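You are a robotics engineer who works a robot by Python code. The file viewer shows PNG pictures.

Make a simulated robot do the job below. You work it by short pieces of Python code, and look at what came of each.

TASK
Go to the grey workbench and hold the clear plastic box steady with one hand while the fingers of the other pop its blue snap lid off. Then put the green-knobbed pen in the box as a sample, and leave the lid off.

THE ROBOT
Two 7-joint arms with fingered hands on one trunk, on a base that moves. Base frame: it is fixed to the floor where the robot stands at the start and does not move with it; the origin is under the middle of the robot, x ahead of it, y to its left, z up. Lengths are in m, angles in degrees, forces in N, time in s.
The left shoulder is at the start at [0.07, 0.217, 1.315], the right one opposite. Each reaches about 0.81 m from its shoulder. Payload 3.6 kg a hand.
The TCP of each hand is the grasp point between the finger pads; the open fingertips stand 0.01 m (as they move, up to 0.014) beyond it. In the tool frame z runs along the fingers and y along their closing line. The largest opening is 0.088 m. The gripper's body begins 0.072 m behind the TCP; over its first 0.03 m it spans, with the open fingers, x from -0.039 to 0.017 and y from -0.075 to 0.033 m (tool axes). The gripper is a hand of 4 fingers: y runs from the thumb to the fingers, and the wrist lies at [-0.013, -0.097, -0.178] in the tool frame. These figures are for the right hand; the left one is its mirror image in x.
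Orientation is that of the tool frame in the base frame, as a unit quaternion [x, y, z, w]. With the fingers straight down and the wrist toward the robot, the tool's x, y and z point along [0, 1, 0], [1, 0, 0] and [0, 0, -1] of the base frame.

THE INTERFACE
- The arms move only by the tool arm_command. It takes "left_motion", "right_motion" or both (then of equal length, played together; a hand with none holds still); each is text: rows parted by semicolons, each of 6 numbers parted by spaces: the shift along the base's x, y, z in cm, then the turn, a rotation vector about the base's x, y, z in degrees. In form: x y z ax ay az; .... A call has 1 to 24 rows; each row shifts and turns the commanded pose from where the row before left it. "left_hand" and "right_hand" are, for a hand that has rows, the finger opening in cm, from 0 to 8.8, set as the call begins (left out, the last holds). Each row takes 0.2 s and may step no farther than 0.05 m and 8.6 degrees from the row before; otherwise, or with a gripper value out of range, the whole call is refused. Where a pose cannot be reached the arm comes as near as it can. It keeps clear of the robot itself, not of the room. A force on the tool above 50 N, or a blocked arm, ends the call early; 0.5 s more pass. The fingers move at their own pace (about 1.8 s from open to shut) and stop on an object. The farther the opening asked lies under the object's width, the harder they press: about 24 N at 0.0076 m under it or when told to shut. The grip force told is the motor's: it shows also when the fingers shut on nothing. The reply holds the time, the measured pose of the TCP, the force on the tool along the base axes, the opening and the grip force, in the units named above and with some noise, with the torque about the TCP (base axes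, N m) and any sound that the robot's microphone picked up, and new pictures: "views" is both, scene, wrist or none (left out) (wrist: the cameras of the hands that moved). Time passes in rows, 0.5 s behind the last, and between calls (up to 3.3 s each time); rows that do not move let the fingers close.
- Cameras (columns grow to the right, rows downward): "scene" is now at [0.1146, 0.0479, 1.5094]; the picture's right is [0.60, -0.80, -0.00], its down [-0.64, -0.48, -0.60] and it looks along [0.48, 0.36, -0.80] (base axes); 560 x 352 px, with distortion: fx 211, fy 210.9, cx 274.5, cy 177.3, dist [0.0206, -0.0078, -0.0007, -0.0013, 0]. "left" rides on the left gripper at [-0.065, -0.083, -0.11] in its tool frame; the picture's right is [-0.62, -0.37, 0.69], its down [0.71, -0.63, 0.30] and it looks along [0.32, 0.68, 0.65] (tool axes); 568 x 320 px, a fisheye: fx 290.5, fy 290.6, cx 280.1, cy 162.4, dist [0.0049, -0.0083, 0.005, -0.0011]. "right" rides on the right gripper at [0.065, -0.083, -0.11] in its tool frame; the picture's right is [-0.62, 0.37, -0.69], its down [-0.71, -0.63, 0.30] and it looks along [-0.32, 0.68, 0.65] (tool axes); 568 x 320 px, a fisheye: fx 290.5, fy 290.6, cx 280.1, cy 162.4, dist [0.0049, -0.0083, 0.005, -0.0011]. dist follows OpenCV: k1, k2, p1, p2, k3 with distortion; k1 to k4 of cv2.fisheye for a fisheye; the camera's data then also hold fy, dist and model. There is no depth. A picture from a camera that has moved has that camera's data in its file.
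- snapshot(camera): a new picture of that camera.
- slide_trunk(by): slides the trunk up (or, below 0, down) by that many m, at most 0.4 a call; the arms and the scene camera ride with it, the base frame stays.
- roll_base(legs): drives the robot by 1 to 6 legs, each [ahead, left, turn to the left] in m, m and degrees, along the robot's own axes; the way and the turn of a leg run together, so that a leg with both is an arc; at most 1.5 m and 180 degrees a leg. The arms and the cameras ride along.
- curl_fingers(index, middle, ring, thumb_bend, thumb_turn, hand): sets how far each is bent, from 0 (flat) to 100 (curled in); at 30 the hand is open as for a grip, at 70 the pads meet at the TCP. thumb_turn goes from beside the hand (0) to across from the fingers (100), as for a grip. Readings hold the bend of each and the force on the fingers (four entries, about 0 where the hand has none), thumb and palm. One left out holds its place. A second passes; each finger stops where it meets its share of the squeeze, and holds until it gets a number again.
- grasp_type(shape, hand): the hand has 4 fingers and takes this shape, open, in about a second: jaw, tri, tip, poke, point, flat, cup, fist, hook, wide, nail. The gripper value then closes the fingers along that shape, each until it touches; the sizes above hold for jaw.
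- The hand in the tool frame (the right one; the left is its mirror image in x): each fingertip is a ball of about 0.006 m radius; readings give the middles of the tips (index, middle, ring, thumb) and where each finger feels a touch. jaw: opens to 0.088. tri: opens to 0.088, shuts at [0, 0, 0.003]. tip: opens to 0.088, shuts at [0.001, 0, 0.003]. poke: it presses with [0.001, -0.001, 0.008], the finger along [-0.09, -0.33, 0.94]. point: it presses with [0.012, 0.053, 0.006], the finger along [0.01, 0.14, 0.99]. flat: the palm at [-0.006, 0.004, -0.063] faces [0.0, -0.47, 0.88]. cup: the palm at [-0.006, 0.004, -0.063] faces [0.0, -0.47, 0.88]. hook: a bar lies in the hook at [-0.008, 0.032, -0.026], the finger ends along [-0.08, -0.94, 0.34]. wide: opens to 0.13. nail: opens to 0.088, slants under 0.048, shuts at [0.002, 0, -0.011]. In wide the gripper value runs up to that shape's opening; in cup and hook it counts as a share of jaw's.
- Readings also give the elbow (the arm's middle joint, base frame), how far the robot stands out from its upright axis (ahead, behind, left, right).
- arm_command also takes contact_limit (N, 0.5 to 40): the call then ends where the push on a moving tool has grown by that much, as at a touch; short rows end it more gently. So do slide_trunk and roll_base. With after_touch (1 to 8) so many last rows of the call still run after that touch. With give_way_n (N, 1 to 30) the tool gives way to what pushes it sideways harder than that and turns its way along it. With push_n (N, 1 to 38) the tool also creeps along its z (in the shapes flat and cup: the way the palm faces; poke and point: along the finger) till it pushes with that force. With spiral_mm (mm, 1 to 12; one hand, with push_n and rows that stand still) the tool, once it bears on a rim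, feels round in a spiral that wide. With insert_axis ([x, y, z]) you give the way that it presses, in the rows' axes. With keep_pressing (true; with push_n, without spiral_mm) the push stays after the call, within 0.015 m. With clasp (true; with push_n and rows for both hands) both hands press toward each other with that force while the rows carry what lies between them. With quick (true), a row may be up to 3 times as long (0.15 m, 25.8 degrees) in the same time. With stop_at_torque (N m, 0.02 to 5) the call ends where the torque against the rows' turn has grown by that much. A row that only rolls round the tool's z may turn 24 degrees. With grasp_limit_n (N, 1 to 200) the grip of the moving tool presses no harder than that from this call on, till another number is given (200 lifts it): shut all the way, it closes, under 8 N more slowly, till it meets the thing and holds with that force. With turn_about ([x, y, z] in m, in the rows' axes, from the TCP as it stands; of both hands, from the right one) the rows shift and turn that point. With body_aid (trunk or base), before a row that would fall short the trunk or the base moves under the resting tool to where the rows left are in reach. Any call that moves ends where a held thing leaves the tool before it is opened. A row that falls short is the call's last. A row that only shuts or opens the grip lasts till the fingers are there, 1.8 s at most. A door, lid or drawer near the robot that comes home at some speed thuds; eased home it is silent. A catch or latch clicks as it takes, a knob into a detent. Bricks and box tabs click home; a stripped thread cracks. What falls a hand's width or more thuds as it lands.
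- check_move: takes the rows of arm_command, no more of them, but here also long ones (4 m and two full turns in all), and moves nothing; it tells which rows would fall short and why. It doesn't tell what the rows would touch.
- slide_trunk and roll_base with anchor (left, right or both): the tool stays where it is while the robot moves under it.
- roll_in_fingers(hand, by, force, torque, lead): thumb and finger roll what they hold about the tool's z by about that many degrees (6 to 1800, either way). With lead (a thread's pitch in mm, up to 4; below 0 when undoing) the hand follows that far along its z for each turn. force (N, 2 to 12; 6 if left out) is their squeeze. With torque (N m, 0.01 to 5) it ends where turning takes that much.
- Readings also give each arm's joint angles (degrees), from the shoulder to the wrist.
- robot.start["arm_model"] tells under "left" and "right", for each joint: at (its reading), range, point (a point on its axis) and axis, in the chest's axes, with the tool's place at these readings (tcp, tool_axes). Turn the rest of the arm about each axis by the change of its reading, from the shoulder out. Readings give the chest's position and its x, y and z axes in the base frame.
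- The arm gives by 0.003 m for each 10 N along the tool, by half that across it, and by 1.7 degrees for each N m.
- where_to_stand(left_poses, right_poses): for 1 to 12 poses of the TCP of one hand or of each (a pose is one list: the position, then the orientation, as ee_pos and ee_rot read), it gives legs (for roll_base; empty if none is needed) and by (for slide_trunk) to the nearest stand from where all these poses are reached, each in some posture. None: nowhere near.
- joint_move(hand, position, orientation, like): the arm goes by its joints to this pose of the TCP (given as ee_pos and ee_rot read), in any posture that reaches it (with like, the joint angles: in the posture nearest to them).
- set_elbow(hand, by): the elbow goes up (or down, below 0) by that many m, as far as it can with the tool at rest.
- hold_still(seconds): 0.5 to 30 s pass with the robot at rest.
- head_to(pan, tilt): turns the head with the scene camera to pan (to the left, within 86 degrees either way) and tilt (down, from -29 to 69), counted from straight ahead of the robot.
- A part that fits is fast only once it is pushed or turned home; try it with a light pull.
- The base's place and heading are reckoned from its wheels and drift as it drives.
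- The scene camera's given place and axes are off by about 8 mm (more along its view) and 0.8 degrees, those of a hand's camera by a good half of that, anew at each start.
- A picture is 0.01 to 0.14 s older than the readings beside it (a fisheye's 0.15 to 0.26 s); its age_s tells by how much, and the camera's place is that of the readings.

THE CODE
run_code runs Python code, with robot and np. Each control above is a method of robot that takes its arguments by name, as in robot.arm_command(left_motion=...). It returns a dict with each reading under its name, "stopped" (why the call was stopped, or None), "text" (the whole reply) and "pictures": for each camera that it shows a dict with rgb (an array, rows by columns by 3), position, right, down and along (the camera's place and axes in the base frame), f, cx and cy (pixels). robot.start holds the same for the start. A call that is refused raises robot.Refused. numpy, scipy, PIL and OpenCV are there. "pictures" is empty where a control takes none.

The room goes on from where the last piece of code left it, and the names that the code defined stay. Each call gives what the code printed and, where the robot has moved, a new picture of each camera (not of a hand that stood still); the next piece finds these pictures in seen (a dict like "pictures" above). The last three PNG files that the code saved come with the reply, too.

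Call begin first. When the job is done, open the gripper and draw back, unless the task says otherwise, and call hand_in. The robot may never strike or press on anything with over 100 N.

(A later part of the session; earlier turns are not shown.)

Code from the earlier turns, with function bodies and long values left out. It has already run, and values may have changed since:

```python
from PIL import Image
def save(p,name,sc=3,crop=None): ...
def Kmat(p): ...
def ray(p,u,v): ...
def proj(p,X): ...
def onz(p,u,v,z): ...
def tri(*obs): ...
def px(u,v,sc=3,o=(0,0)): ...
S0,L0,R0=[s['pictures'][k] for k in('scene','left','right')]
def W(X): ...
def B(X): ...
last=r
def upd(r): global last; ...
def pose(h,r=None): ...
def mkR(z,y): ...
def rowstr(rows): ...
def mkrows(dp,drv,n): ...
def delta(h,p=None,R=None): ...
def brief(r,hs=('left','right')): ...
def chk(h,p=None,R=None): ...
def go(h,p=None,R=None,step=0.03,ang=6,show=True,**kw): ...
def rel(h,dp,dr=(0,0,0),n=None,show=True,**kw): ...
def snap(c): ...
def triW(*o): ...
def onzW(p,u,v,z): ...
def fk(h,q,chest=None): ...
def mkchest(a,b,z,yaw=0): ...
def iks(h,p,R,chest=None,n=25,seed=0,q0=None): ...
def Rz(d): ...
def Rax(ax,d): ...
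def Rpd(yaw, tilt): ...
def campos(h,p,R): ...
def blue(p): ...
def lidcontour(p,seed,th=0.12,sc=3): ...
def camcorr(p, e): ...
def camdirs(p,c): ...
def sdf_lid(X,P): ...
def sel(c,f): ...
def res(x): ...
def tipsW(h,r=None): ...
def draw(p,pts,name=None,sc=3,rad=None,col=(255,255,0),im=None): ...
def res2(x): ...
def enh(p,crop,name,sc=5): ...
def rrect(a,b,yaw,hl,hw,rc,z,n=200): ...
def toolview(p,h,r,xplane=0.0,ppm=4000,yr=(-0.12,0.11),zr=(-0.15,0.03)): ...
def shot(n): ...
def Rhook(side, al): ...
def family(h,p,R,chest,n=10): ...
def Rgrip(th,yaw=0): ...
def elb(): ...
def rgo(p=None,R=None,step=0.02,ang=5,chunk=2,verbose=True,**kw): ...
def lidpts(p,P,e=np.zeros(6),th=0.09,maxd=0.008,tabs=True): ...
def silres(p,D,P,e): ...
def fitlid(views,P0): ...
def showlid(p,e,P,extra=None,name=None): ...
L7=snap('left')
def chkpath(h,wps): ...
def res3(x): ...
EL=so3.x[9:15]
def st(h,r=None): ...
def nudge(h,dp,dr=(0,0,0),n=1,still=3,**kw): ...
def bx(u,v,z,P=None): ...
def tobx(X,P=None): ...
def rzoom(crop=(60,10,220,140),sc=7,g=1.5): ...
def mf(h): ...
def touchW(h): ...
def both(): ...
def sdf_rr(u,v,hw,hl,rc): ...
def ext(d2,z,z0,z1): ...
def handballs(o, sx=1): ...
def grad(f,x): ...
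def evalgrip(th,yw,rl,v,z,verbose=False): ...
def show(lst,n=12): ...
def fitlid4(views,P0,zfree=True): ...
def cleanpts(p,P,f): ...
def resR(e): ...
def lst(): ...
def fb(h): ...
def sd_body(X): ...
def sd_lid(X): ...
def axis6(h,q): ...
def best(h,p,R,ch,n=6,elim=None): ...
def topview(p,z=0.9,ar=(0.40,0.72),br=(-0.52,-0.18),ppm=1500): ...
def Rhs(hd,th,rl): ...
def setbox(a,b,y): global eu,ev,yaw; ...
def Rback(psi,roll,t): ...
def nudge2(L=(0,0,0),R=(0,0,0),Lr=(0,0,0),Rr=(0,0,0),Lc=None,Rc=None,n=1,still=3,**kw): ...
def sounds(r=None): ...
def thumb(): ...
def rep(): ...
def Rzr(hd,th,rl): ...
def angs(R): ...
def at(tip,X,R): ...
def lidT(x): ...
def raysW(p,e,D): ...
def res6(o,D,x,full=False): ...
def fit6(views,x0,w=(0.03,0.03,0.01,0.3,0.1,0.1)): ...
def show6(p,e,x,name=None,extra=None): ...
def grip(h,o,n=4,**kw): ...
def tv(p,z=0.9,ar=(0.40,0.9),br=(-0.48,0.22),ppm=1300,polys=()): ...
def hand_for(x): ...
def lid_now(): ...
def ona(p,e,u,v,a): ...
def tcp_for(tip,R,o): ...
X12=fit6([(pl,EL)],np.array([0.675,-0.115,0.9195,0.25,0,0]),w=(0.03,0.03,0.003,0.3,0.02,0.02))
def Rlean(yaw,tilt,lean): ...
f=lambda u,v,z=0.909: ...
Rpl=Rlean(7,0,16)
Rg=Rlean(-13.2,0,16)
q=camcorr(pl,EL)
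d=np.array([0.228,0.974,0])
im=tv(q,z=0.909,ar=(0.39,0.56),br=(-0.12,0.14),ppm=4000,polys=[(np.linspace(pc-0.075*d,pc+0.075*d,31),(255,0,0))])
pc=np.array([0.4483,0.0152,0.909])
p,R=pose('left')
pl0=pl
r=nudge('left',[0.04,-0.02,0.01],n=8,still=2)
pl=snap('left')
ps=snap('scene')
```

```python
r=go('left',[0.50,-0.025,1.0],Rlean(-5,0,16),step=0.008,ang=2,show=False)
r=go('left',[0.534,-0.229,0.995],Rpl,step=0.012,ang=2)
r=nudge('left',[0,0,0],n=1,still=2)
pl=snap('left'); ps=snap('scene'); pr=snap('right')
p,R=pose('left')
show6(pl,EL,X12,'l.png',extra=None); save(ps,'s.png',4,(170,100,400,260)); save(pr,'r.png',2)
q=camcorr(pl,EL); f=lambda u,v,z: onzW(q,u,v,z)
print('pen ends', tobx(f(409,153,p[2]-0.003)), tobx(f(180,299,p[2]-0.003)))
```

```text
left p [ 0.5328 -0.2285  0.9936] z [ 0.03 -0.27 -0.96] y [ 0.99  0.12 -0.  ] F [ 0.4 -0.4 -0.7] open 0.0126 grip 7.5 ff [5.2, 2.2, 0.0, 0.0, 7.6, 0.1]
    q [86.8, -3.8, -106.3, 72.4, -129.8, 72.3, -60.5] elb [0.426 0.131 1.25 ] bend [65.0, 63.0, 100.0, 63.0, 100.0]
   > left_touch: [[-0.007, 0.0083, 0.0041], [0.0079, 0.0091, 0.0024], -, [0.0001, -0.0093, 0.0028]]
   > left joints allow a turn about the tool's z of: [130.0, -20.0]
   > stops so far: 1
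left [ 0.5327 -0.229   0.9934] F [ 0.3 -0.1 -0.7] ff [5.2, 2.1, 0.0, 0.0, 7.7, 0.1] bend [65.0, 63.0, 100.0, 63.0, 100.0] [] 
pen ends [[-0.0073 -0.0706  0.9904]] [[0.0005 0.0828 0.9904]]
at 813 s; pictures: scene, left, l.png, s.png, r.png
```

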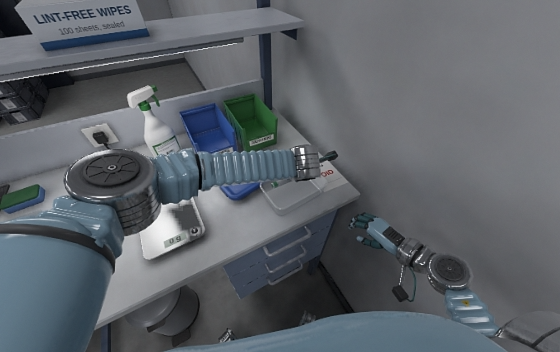

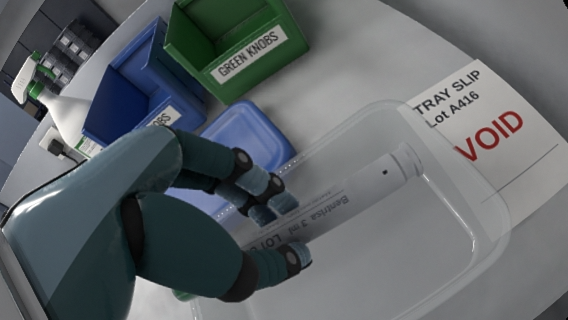

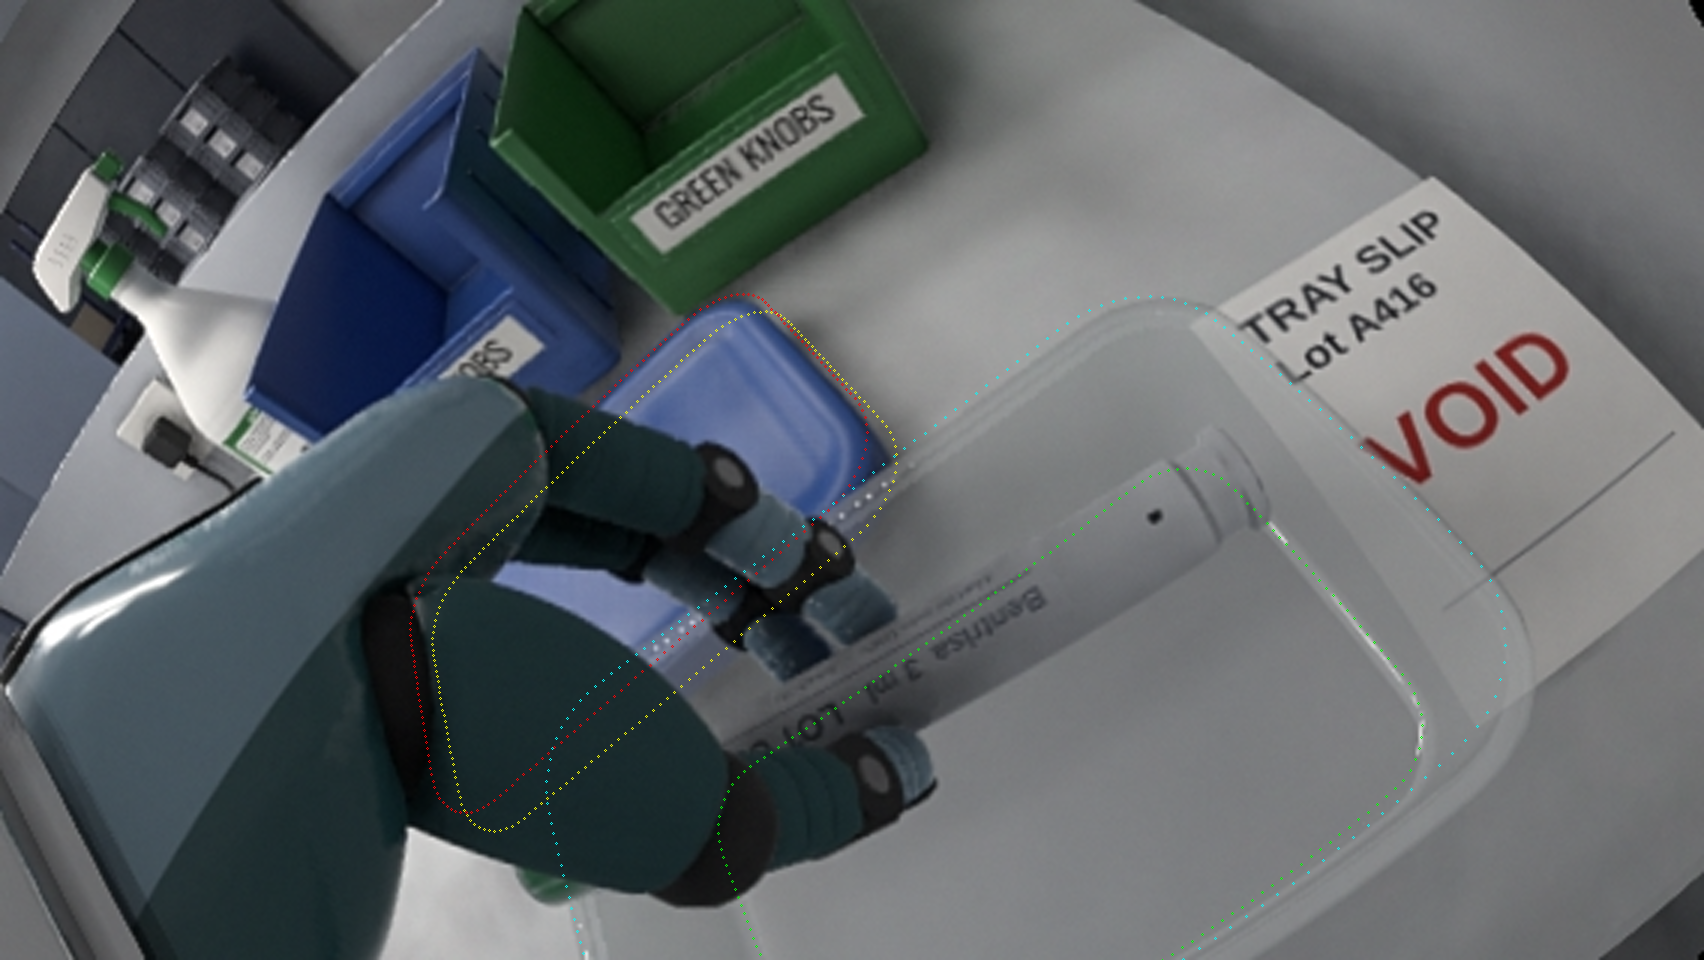

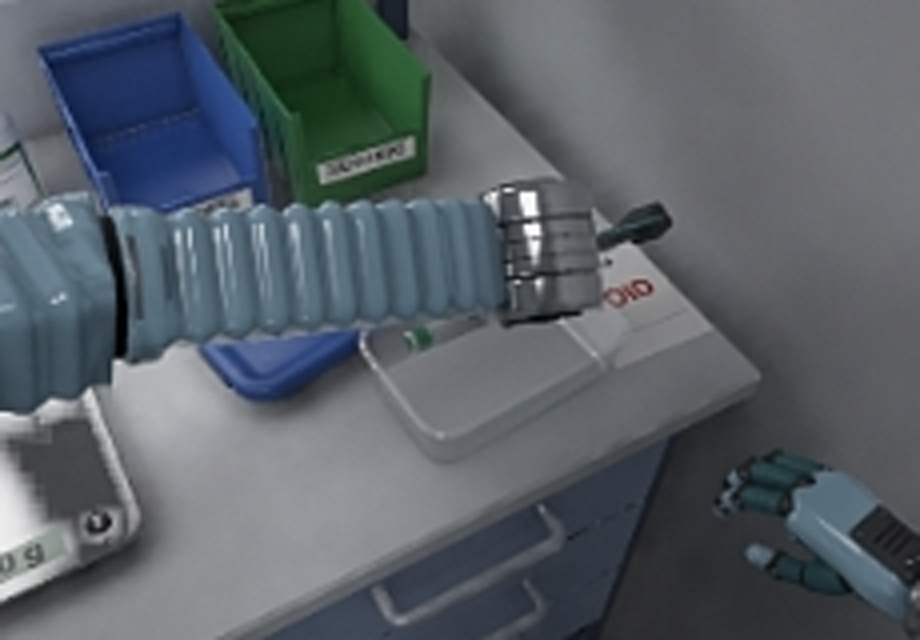

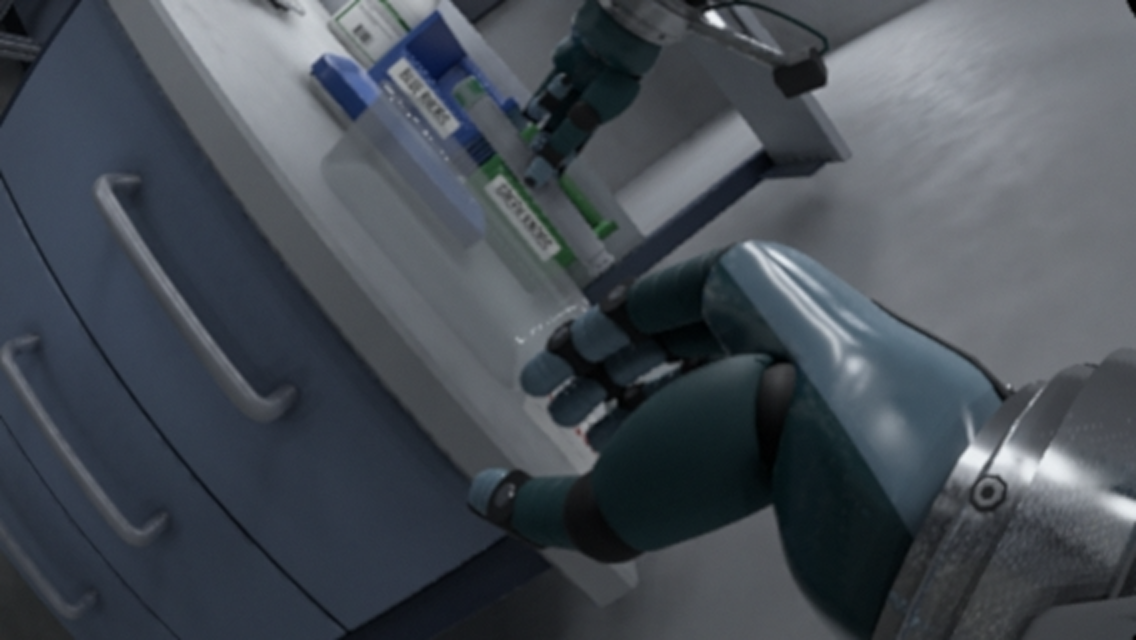

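```python
p,R=pose('left'); t=bx(0.0,-0.005,0.935)
t=np.array(t).reshape(-1)[:3]; print(t)
r=nudge('left',[t[0]-p[0],t[1]-p[1],-0.01],n=3,still=1)
p,R=pose('left')
r=nudge('left',[t[0]-p[0],t[1]-p[1],0.93-p[2]],n=12,still=2,contact_limit=2.5); brief(last,('left',))
pl=snap('left'); ps=snap('scene'); pr=snap('right')
p,R=pose('left')
show6(pl,EL,X12,'l.png',extra=None); save(ps,'s.png',4,(170,100,400,260)); save(pr,'r.png',3,(100,0,400,240))
q=camcorr(pl,EL); f=lambda u,v,z: onzW(q,u,v,z)
print('pen ends', tobx(f(409,153,p[2]-0.003)), tobx(f(180,299,p[2]-0.003)))
```

```text
[ 0.5346 -0.234   0.935 ]
left [ 0.5364 -0.2338  0.9834] F [0.4 0.4 0.1] ff [5.8, 1.8, 0.0, 0.0, 7.7, 0.1] bend [65.0, 64.0, 100.0, 64.0, 100.0] [] 
left [ 0.5334 -0.2359  0.9296] F [-0.3  0.1  0.5] ff [4.8, 2.4, 0.0, 0.0, 7.6, 0.1] bend [65.0, 63.0, 100.0, 65.0, 100.0] [] 
left p [ 0.5334 -0.2359  0.9296] z [ 0.03 -0.27 -0.96] y [ 0.99  0.12 -0.  ] F [-0.3  0.1  0.5] open 0.0116 grip 8.2 ff [4.8, 2.4, 0.0, 0.0, 7.6, 0.1]
    q [71.4, -6.4, -99.6, 62.7, -144.8, 70.8, -64.7] elb [0.406 0.125 1.186] bend [65.0, 63.0, 100.0, 65.0, 100.0]
   > left_touch: [[-0.0073, 0.0071, 0.0038], [0.0083, 0.0093, 0.0024], -, [0.0001, -0.01, 0.0029]]
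   > left joints allow a turn about the tool's z of: [120.0, 0.0]
   > stops so far: 1
pen ends [[-0.0064 -0.0788  0.9266]] [[0.0015 0.0757 0.9266]]
at 817 s; pictures: scene, left, l.png, s.png, r.png
```

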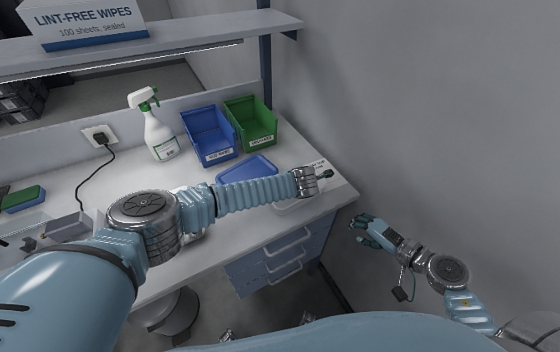

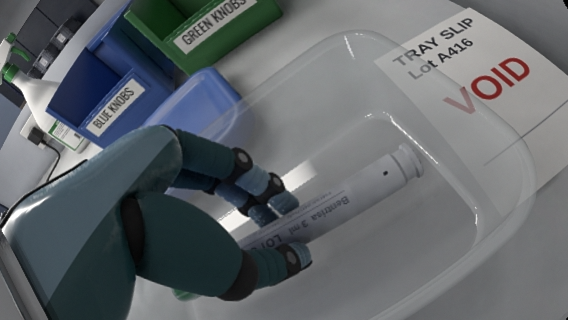

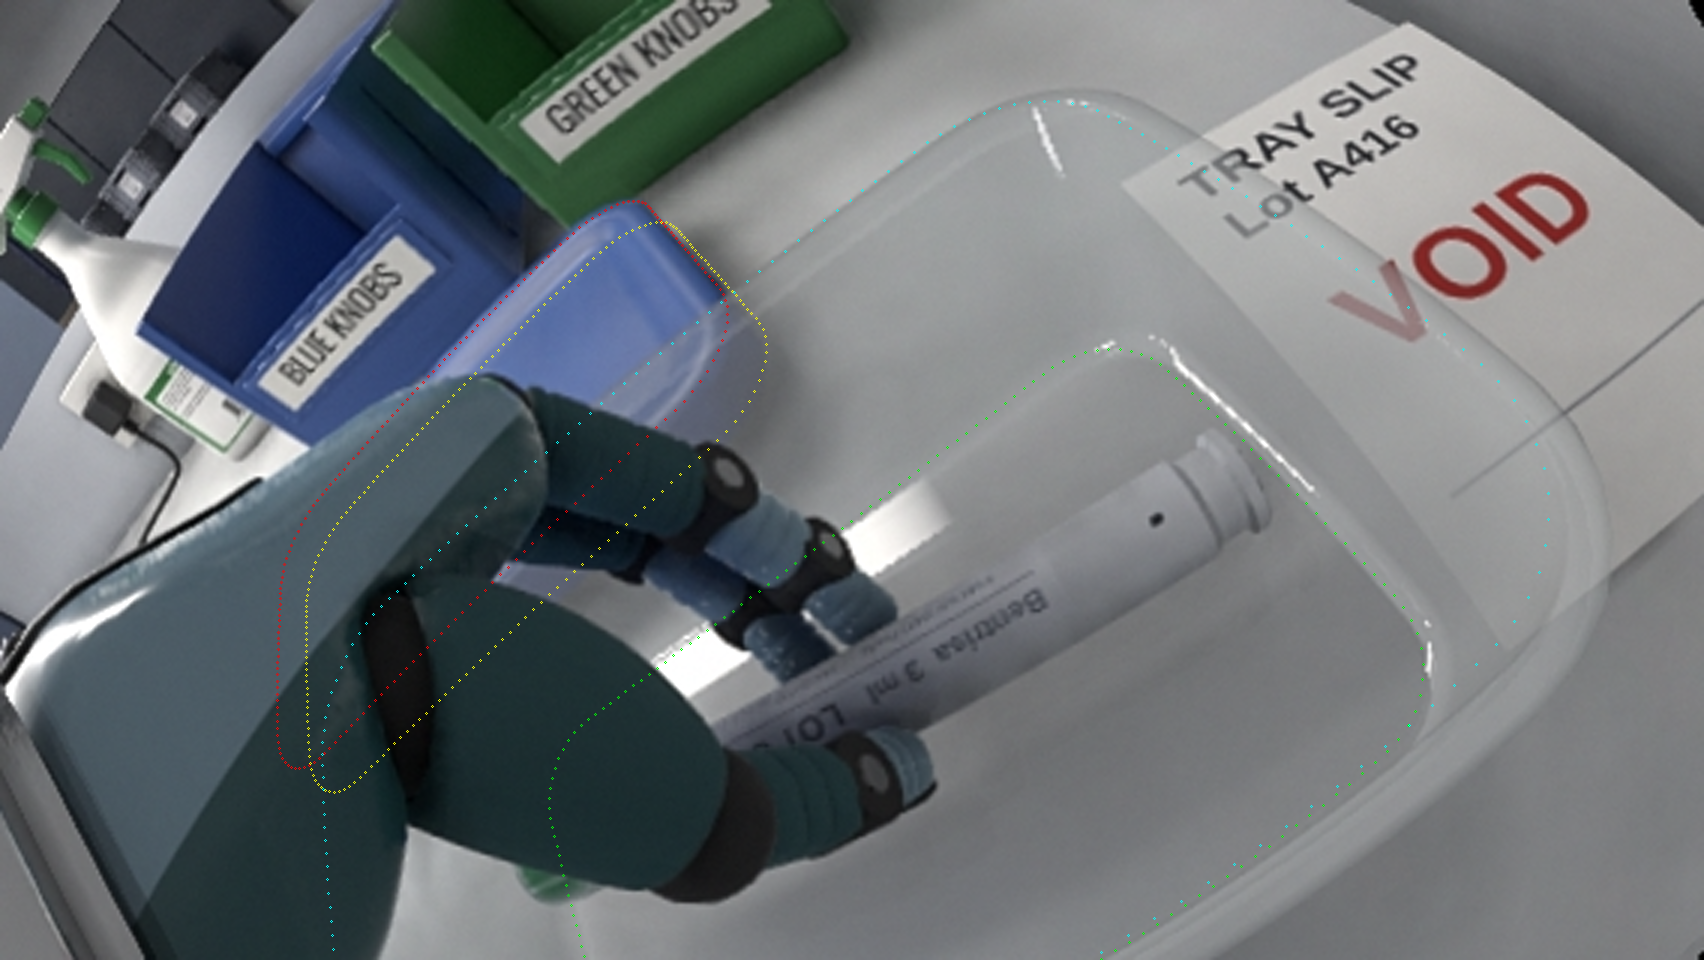

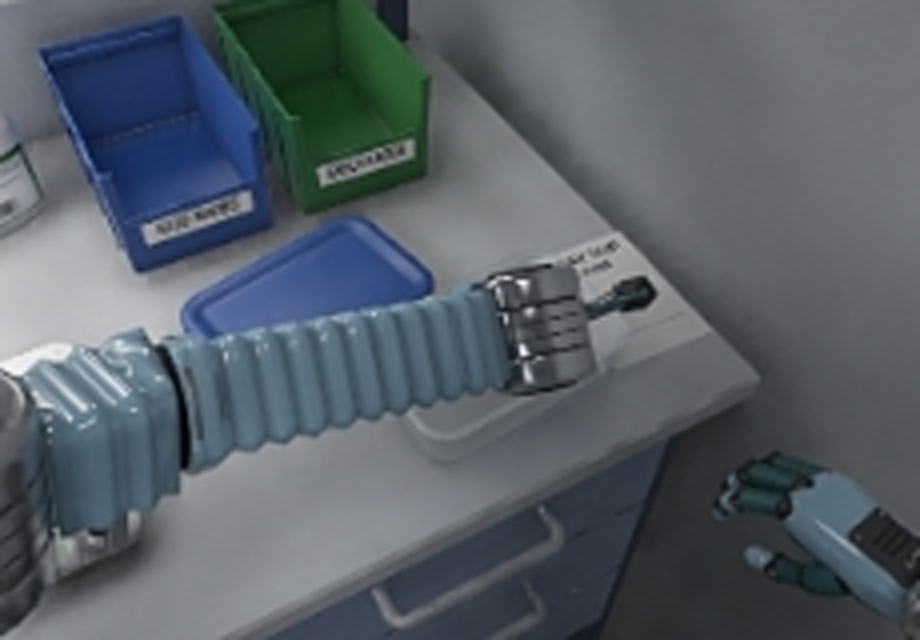

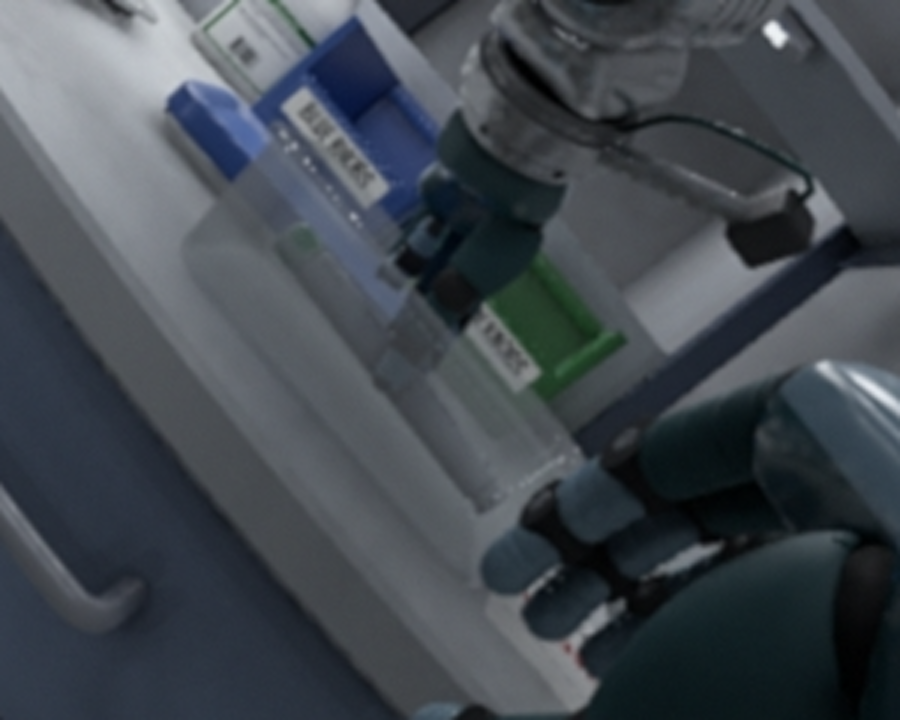

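```python
p,R=pose('left')
r=nudge('left',[0.001,0.001,0.917-p[2]],n=8,still=2,contact_limit=2.0); print(mf('left').round(2))
for i in range(4):
    p,R=pose('left'); F=mf('left')
    if r['stopped'] or F[2]>0.5 or p[2]<0.9135: break
    r=nudge('left',[0,0,-0.001],n=1,still=3); print(mf('left').round(2))
brief(last,('left',)); print(tipsW('left').round(4))
pl=snap('left'); pr=snap('right')
save(pl,'l.png',2); save(pr,'r.png',3,(100,0,400,240))
```

```text
left [ 0.5357 -0.2335  0.9174] F [ 1.  -0.1  0.4] ff [5.6, 2.0, 0.0, 0.1, 7.7, 0.1] bend [65.0, 63.0, 100.0, 65.0, 100.0] [] 
[-0.09  0.14  0.01]
left [ 0.5351 -0.2343  0.9176] F [-0.2  0.2  2.2] ff [6.1, 2.2, 0.0, 0.0, 8.1, 0.0] bend [65.0, 63.0, 100.0, 65.0, 100.0] [] 
[0.05 0.44 1.21]
left p [ 0.5351 -0.2343  0.9176] z [ 0.03 -0.27 -0.96] y [ 0.99  0.12 -0.  ] F [-0.2  0.2  2.2] open 0.0115 grip 7.4 ff [6.1, 2.2, 0.0, 0.0, 8.1, 0.0]
    q [70.3, -6.9, -100.5, 60.8, -145.5, 69.2, -64.3] elb [0.403 0.125 1.176] bend [65.0, 63.0, 100.0, 65.0, 100.0]
   > left_touch: [[-0.0068, 0.0085, 0.0036], [0.0081, 0.0087, 0.003], -, [-0.0009, -0.0101, 0.0029]]
   > left joints allow a turn about the tool's z of: [120.0, 0.0]
   > stops so far: 1
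[[ 0.5468 -0.242   0.9167]
 [ 0.5469 -0.2267  0.9125]
 [ 0.5278 -0.1997  0.9656]
 [ 0.5204 -0.2363  0.9154]]
at 820 s; pictures: scene, left, l.png, r.png
```

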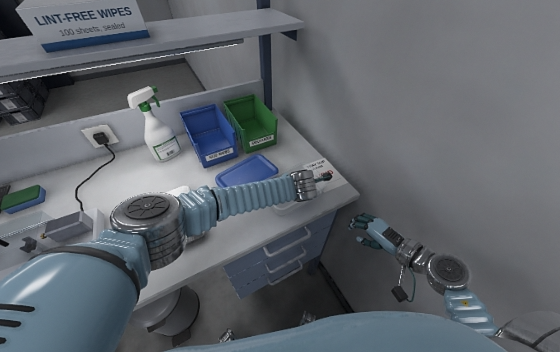

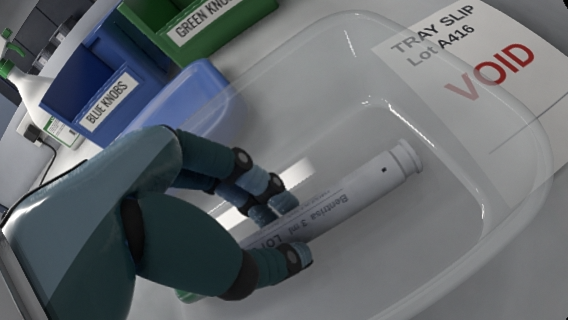

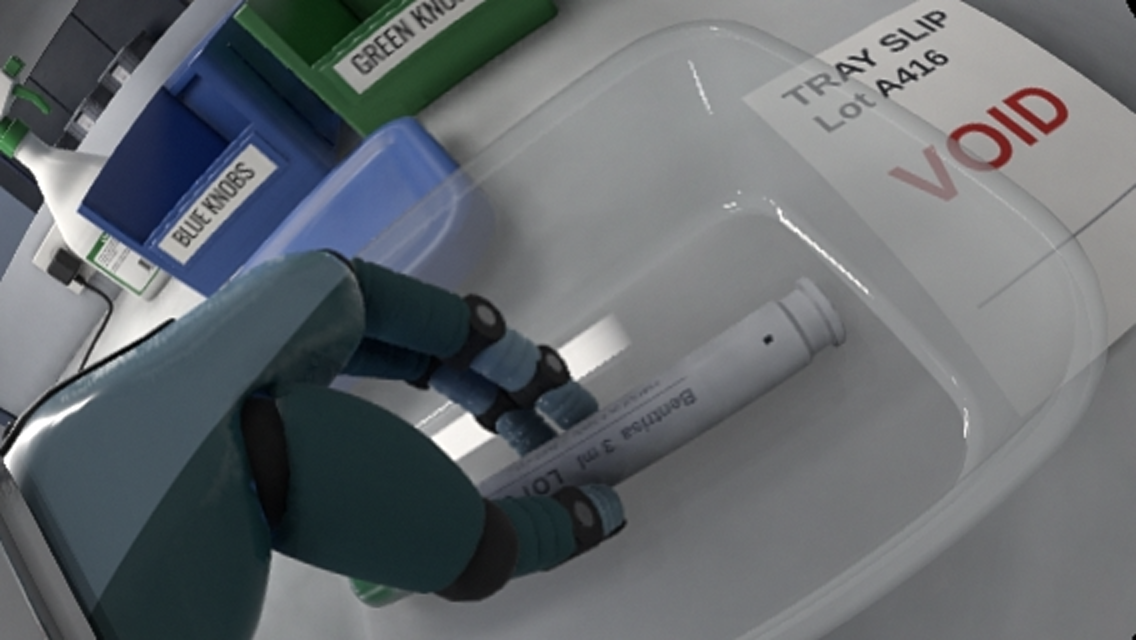

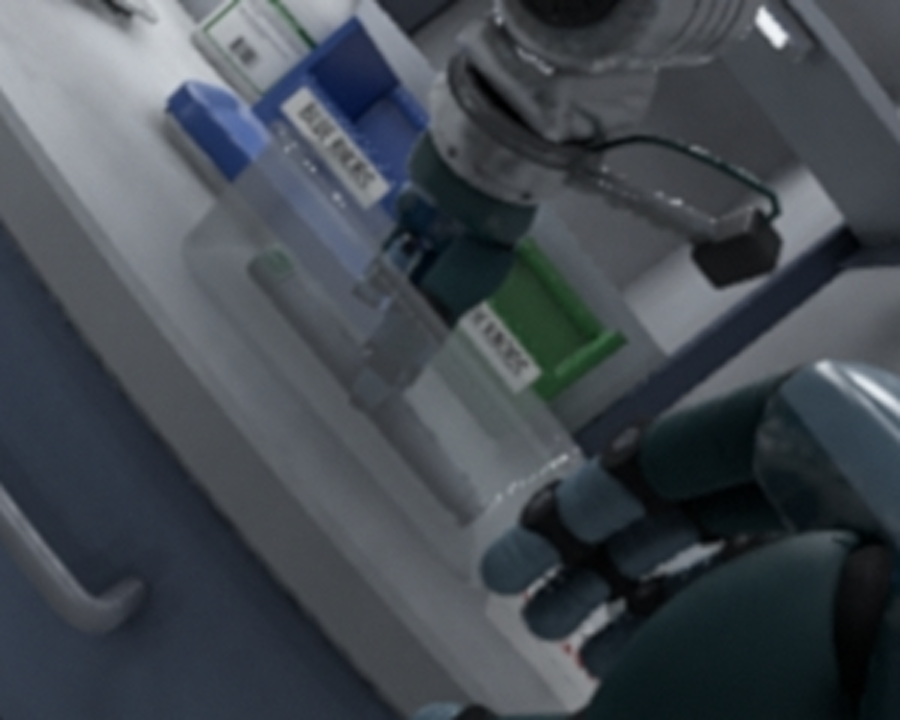

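```python
grip('left',3.0,n=6); brief(last,('left',))
r=nudge('left',[0,0.002,0.02],n=6,still=1); print(sounds())
r=nudge('left',[-0.002,0.012,0.07],n=9,still=2); print(sounds()); brief(last,('left',))
pl=snap('left'); pr=snap('right'); ps=snap('scene')
show6(pl,EL,X12,'l.png'); save(pr,'r.png',3,(100,0,400,240))
```

```text
left open 0.0314 grip 0.0 ff [0.0, 2.2, 0.0, 0.0, 0.0, 0.0] F [ 0.1 -0.2  1.8] []
left p [ 0.5351 -0.234   0.9172] z [ 0.03 -0.27 -0.96] y [0.99 0.12 0.  ] F [0.7 0.5 1.6] open 0.0314 grip 0.0 ff [0.0, 2.2, 0.0, 0.0, 0.0, 0.0]
    q [70.2, -6.9, -100.6, 60.8, -145.6, 69.2, -64.3] elb [0.401 0.124 1.18 ] bend [56.0, 56.0, 95.0, 56.0, 100.0]
   > left_touch: [-, [0.0113, 0.0207, 0.0103], -, -]
   > left joints allow a turn about the tool's z of: [120.0, 0.0]
   > stops so far: 1
left [ 0.5349 -0.2326  0.9347] F [-0.2  0.   0.3] ff [0.0, 0.0, 0.0, 0.0, 0.0, 0.1] bend [56.0, 56.0, 95.0, 56.0, 100.0] [] 
[]
left [ 0.533  -0.2193  1.0061] F [-0.1 -0.7  0.7] ff [0.1, 0.0, 0.0, 0.0, 0.1, 0.0] bend [56.0, 56.0, 95.0, 56.0, 100.0] [] 
[]
left p [ 0.533  -0.2193  1.0061] z [ 0.03 -0.27 -0.96] y [0.99 0.12 0.  ] F [-0.1 -0.7  0.7] open 0.0312 grip 0.1 ff [0.1, 0.0, 0.0, 0.0, 0.1, 0.0]
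    q [78.2, 0.4, -94.4, 76.2, -140.6, 79.6, -66.4] elb [0.43  0.151 1.217] bend [56.0, 56.0, 95.0, 56.0, 100.0]
   > left joints allow a turn about the tool's z of: [80.0, -20.0]
   > stops so far: 1
at 826 s; pictures: scene, left, l.png, r.png
```

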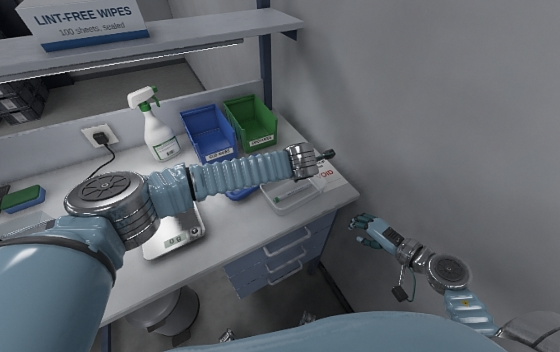

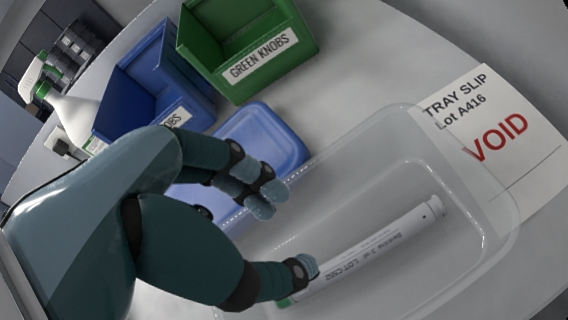

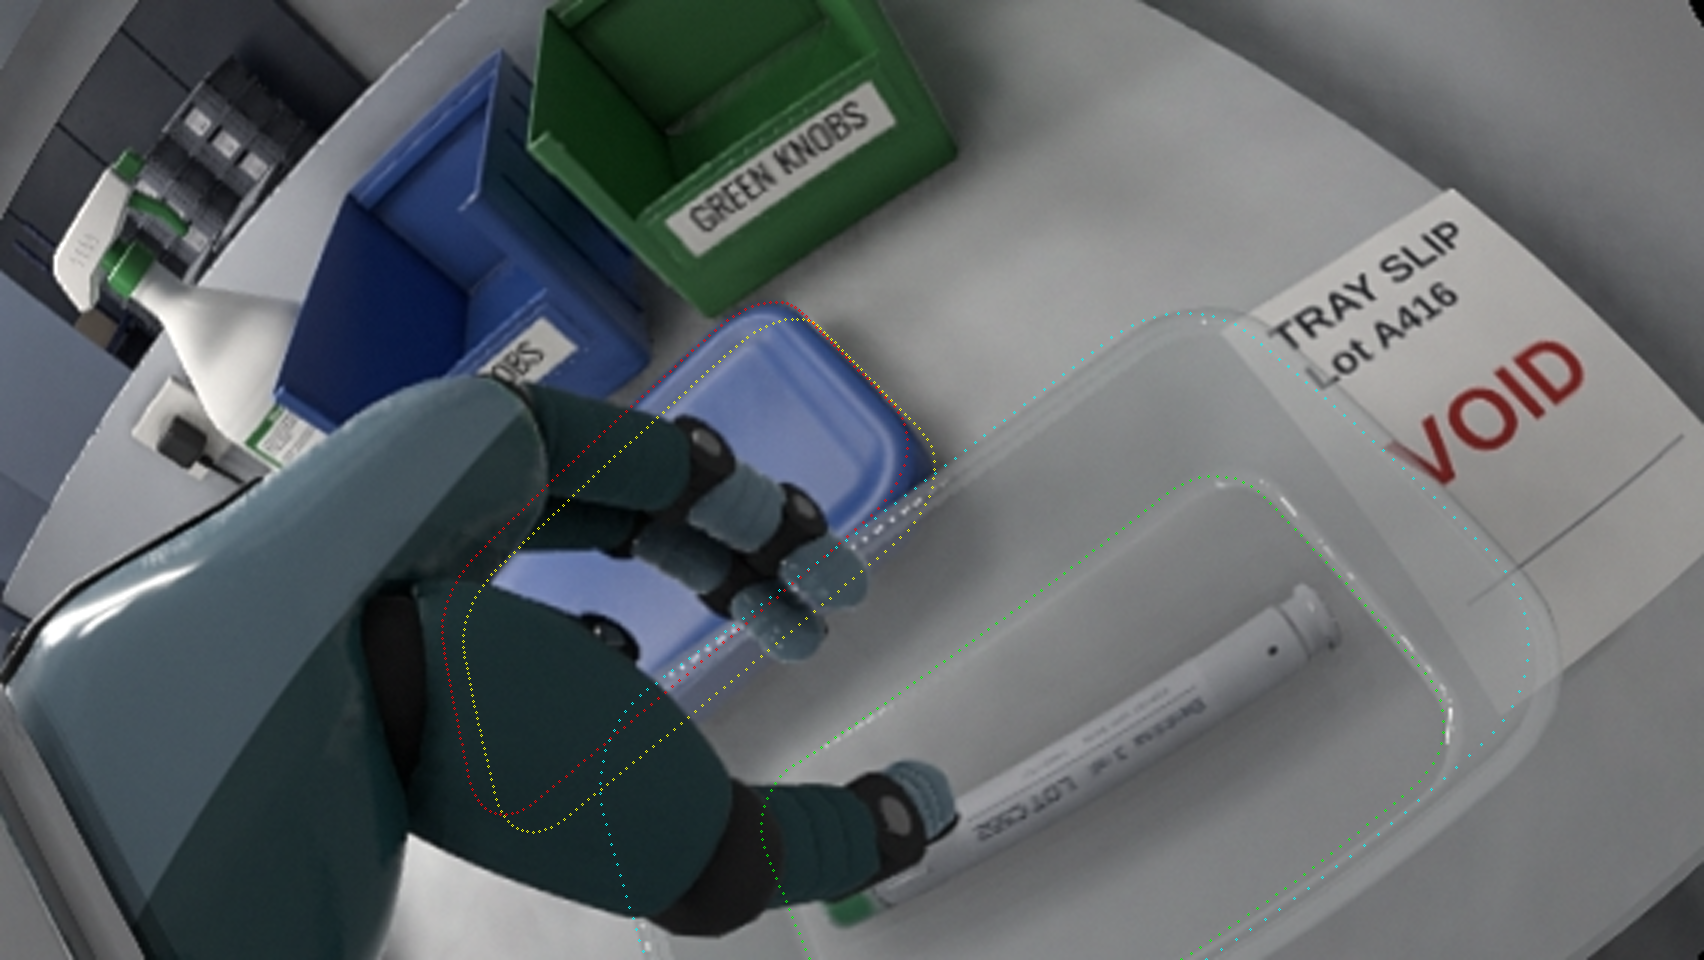

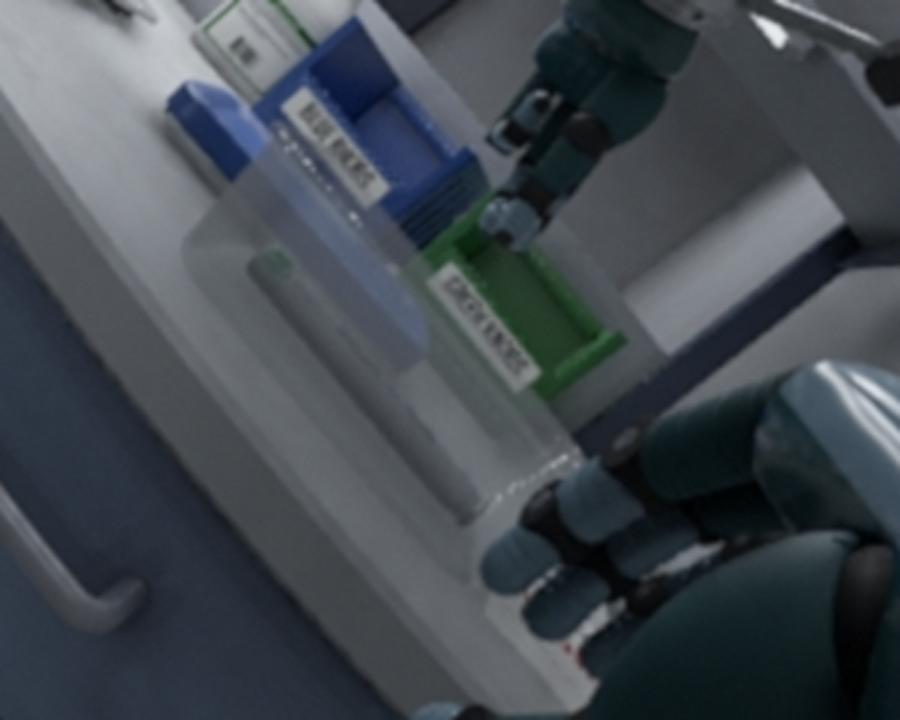

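```python
pslip=pl
Rk=Rlean(-10,15,20)
chkpath('left',[([0.50,-0.05,1.08],Rlean(0,5,18)),([0.40,0.20,1.10],Rlean(-20,25,25))])
r=go('left',[0.50,-0.05,1.08],Rlean(0,5,18),step=0.02,ang=3)
pmid=snap('left')
r=go('left',[0.40,0.20,1.10],Rlean(-20,25,25),step=0.02,ang=3,left_hand=7.5)
grip('right',7.0,n=6)
r=upd(robot.hold_still(seconds=3)); print(sounds()); brief(r,('left','right'))
ps=snap('scene'); save(ps,'s.png',2); save(ps,'r.png',5,(190,120,380,250)); save(pmid,'l.png',2)
pics=[(k,W(v['position']).round(3)) for k,v in list(globals().items()) if isinstance(v,dict) and 'rgb' in v and 'position' in v]
print(pics)
```

```text
left hand would fall short: row 2 (row 2: joint 4 at its end (1 is at the shoulder); short by 0.199 m and 18.0 degrees; the last pose is in reach with the trunk moved by 0.15 m; with body_aid the robot looks for a place from which the rows are in reach)
left fingertips at the last pose, as now bent (base frame): [[0.249, 0.385, 1.108], [0.247, 0.398, 1.103], [0.196, 0.414, 1.127], [0.211, 0.376, 1.09]]
left p [ 0.5008 -0.0492  1.0804] z [ 0.09 -0.31 -0.95] y [1.   0.03 0.08] F [0.1 0.4 0.6] open 0.031 grip 0.1 ff [0.1, 0.0, 0.0, 0.1, 0.0, 0.1]
    q [85.6, 38.9, -93.6, 126.3, -141.5, 85.8, -64.0] elb [0.448 0.332 1.256] bend [56.0, 56.0, 95.0, 56.0, 100.0]
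   > left joints allow a turn about the tool's z of: [70.0, -270.0]
   > stops so far: 1
left p [0.4743 0.0173 1.085 ] z [ 0.14 -0.36 -0.92] y [ 0.99 -0.02  0.16] F [-0.5  0.5  0. ] open 0.0749 grip 0.1 ff [0.1, 0.1, 0.0, 0.0, 0.1, 0.0]
    q [84.9, 57.0, -96.6, 143.8, -150.6, 81.5, -64.4] elb [0.412 0.412 1.258] bend [36.0, 36.0, 95.0, 36.0, 98.0]
   > left hand out of reach, approached as far as the arm can: row 4 (row 4: joint 4 at its end (1 is at the shoulder); short by 0.005 m and 0.0 degrees)
   > left joints allow a turn about the tool's z of: [0.0, -280.0]
   > stops so far: 1
right open 0.0729 grip 0.1 ff [0.0, 0.0, 0.1, 0.0, 0.1, 0.0] F [-0.1  0.  -0.1] []
[]
left p [0.4738 0.0163 1.0861] z [ 0.14 -0.36 -0.92] y [ 0.99 -0.02  0.16] F [-0.   0.1 -0.3] open 0.0749 grip 0.2 ff [0.1, 0.0, 0.0, 0.0, 0.0, 0.0]
    q [84.9, 57.0, -96.6, 143.8, -150.6, 81.5, -64.4] elb [0.412 0.412 1.258] bend [36.0, 36.0, 95.0, 36.0, 98.0]
right p [ 0.309  -0.2958  0.9494] z [ 0.57  0.09 -0.82] y [0.81 0.14 0.57] F [-0.3 -1.4  0.4] open 0.0729 grip 0.1 ff [0.0, 0.1, 0.0, 0.0, 0.1, 0.0]
    q [-45.4, 12.7, 26.1, 128.9, -89.5, 42.0, 109.5] elb [-0.142 -0.166  1.067] bend [38.0, 38.0, 38.0, 36.0, 99.0]
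   > stops so far: 1
[('S0', array([ 0.122, -0.022,  1.509])), ('L0', array([0.474, 0.058, 1.299])), ('S1', array([ 0.132, -0.022,  1.514])), ('L1', array([0.366, 0.305, 1.299])), ('L2', array([0.415, 0.112, 1.23 ])), ('L3', array([0.424, 0.053, 1.049])), ('L4', array([ 0.319, -0.039,  1.06 ])), ('L5', array([ 0.329, -0.142,  1.053])), ('c3', array([0.423, 0.044, 1.05 ])), ('c4', array([ 0.323, -0.046,  1.062])), ('c5', array([ 0.333, -0.15 ,  1.057])), ('L6', array([ 0.28 , -0.145,  0.948])), ('L7', array([0.414, 0.07 , 1.216])), ('R7', array([ 0.332, -0.159,  1.101])), ('L8', array([ 0.614, -0.007,  1.166])), ('L9', array([ 0.614, -0.006,  1.166])), ('R9', array([ 0.362, -0.171,  0.969])), ('R10', array([ 0.364, -0.171,  0.988])), ('L10', array([ 0.612, -0.005,  1.167])), ('L11', array([ 0.618, -0.073,  1.074])), ('R11', array([ 0.373, -0.184,  0.969])), ('L12', array([ 0.62 , -0.094,  1.08 ])), ('L13', array([ 0.618, -0.082,  1.074])), ('Lx', array([ 0.46 , -0.09 ,  1.019])), ('Rx', array([ 0.378, -0.173,  0.98 ])), ('La', array([ 0.444, -0.003,  1.096])), ('cR', array([ 0.373, -0.174,  0.967])), ('Sx', array([0.125, 0.03 , 1.468])), ('q', array([ 0.464, -0.282,  1.051])), ('ps', array([0.169, 0.02 , 1.48 ])), ('pl', array([ 0.456, -0.261,  1.128])), ('pr', array([ 0.169, -0.254,  0.992])), ('cl', array([ 0.468, -0.068,  1.065])), ('PLa', array([ 0.536, -0.041,  1.022])), ('PRa', array([ 0.375, -0.192,  1.01 ])), ('PS0', array([0.169, 0.02 , 1.42 ])), ('PLtop', array([0.555, 0.06 , 1.101])), ('pl0', array([0.362, 0.001, 1.035])), ('pa_', array([0.169, 0.02 , 1.48 ])), ('plA', array([ 0.383, -0.09 ,  1.129])), ('pl1', array([ 0.408, -0.058,  1.071])), ('ps1', array([0.169, 0.02 , 1.478])), ('pslip', array([ 0.456, -0.261,  1.128])), ('pmid', array([ 0.409, -0.081,  1.195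]))]
at 836 s; pictures: scene, right, left, s.png, r.png, l.png
```

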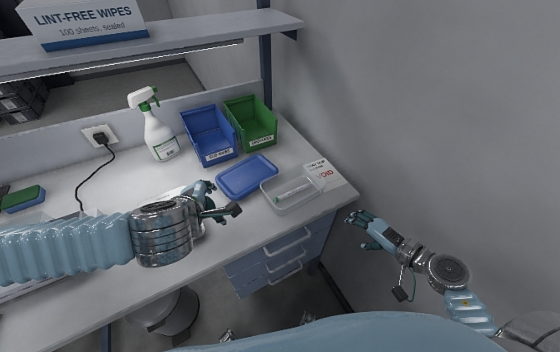

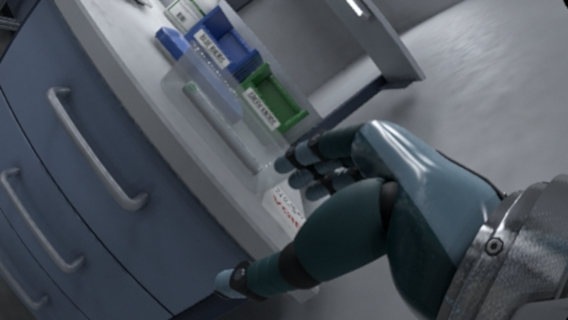

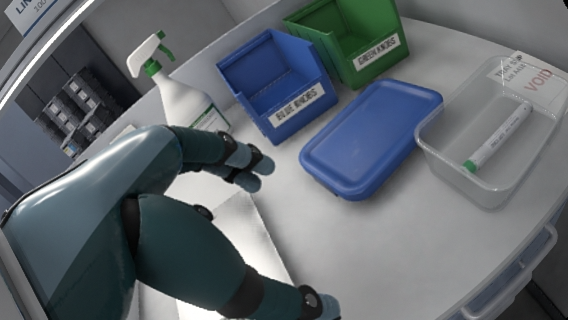

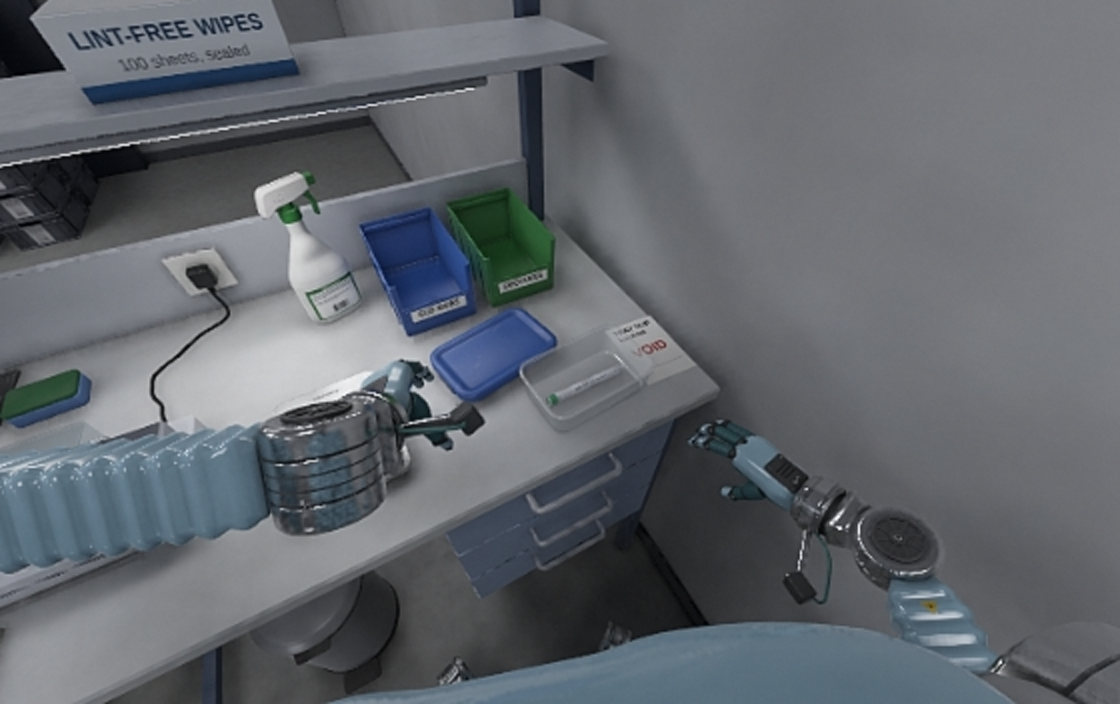

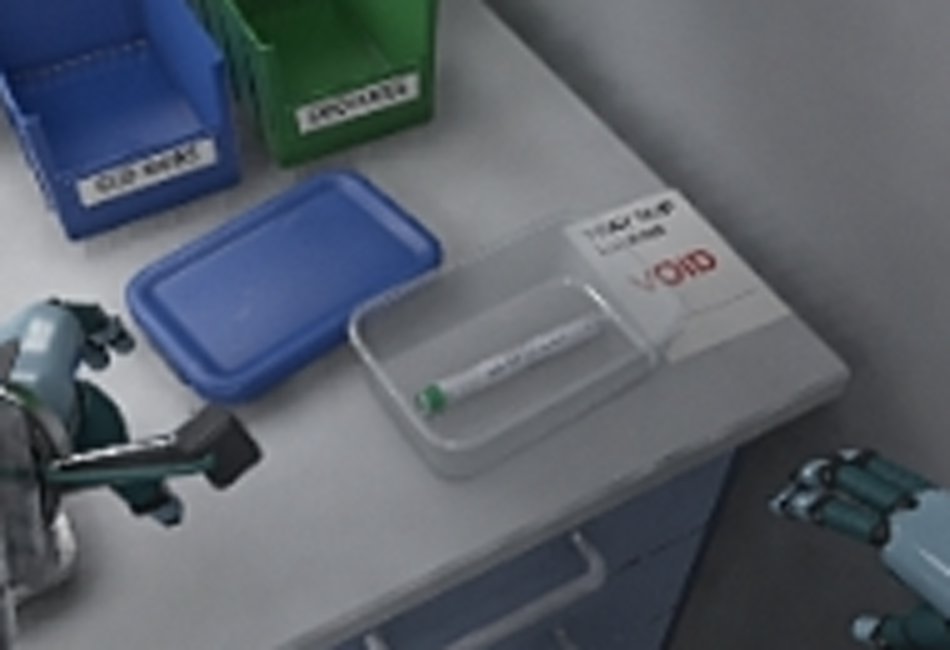

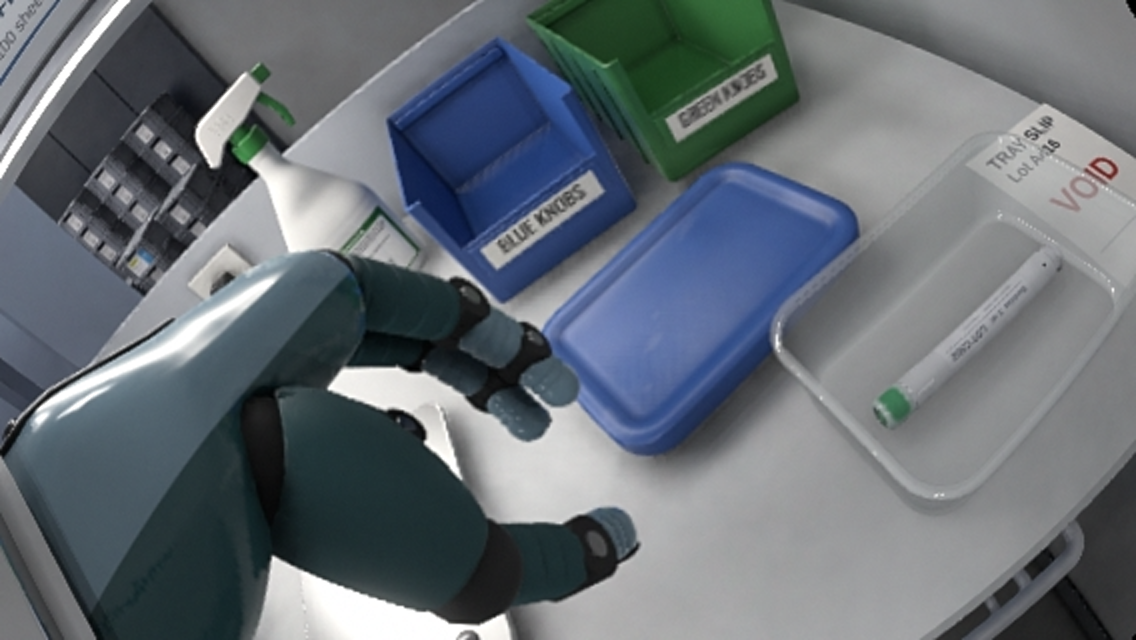

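```python
a=tv(S0,z=0.9,ar=(0.40,0.98),br=(-0.50,0.30),ppm=1100); b=tv(ps,z=0.9,ar=(0.40,0.98),br=(-0.50,0.30),ppm=1100)
Image.fromarray(np.vstack([a,b])).save('s.png')
a=tv(S0,z=0.9,ar=(0.42,0.70),br=(-0.50,-0.25),ppm=2400); a1=tv(camcorr(L7,EL),z=0.9,ar=(0.42,0.70),br=(-0.50,-0.25),ppm=2400); b=tv(ps,z=0.9,ar=(0.42,0.70),br=(-0.50,-0.25),ppm=2400)
Image.fromarray(np.hstack([a,b])).save('r.png')
```

```text
at 836 s; pictures: s.png, r.png
```

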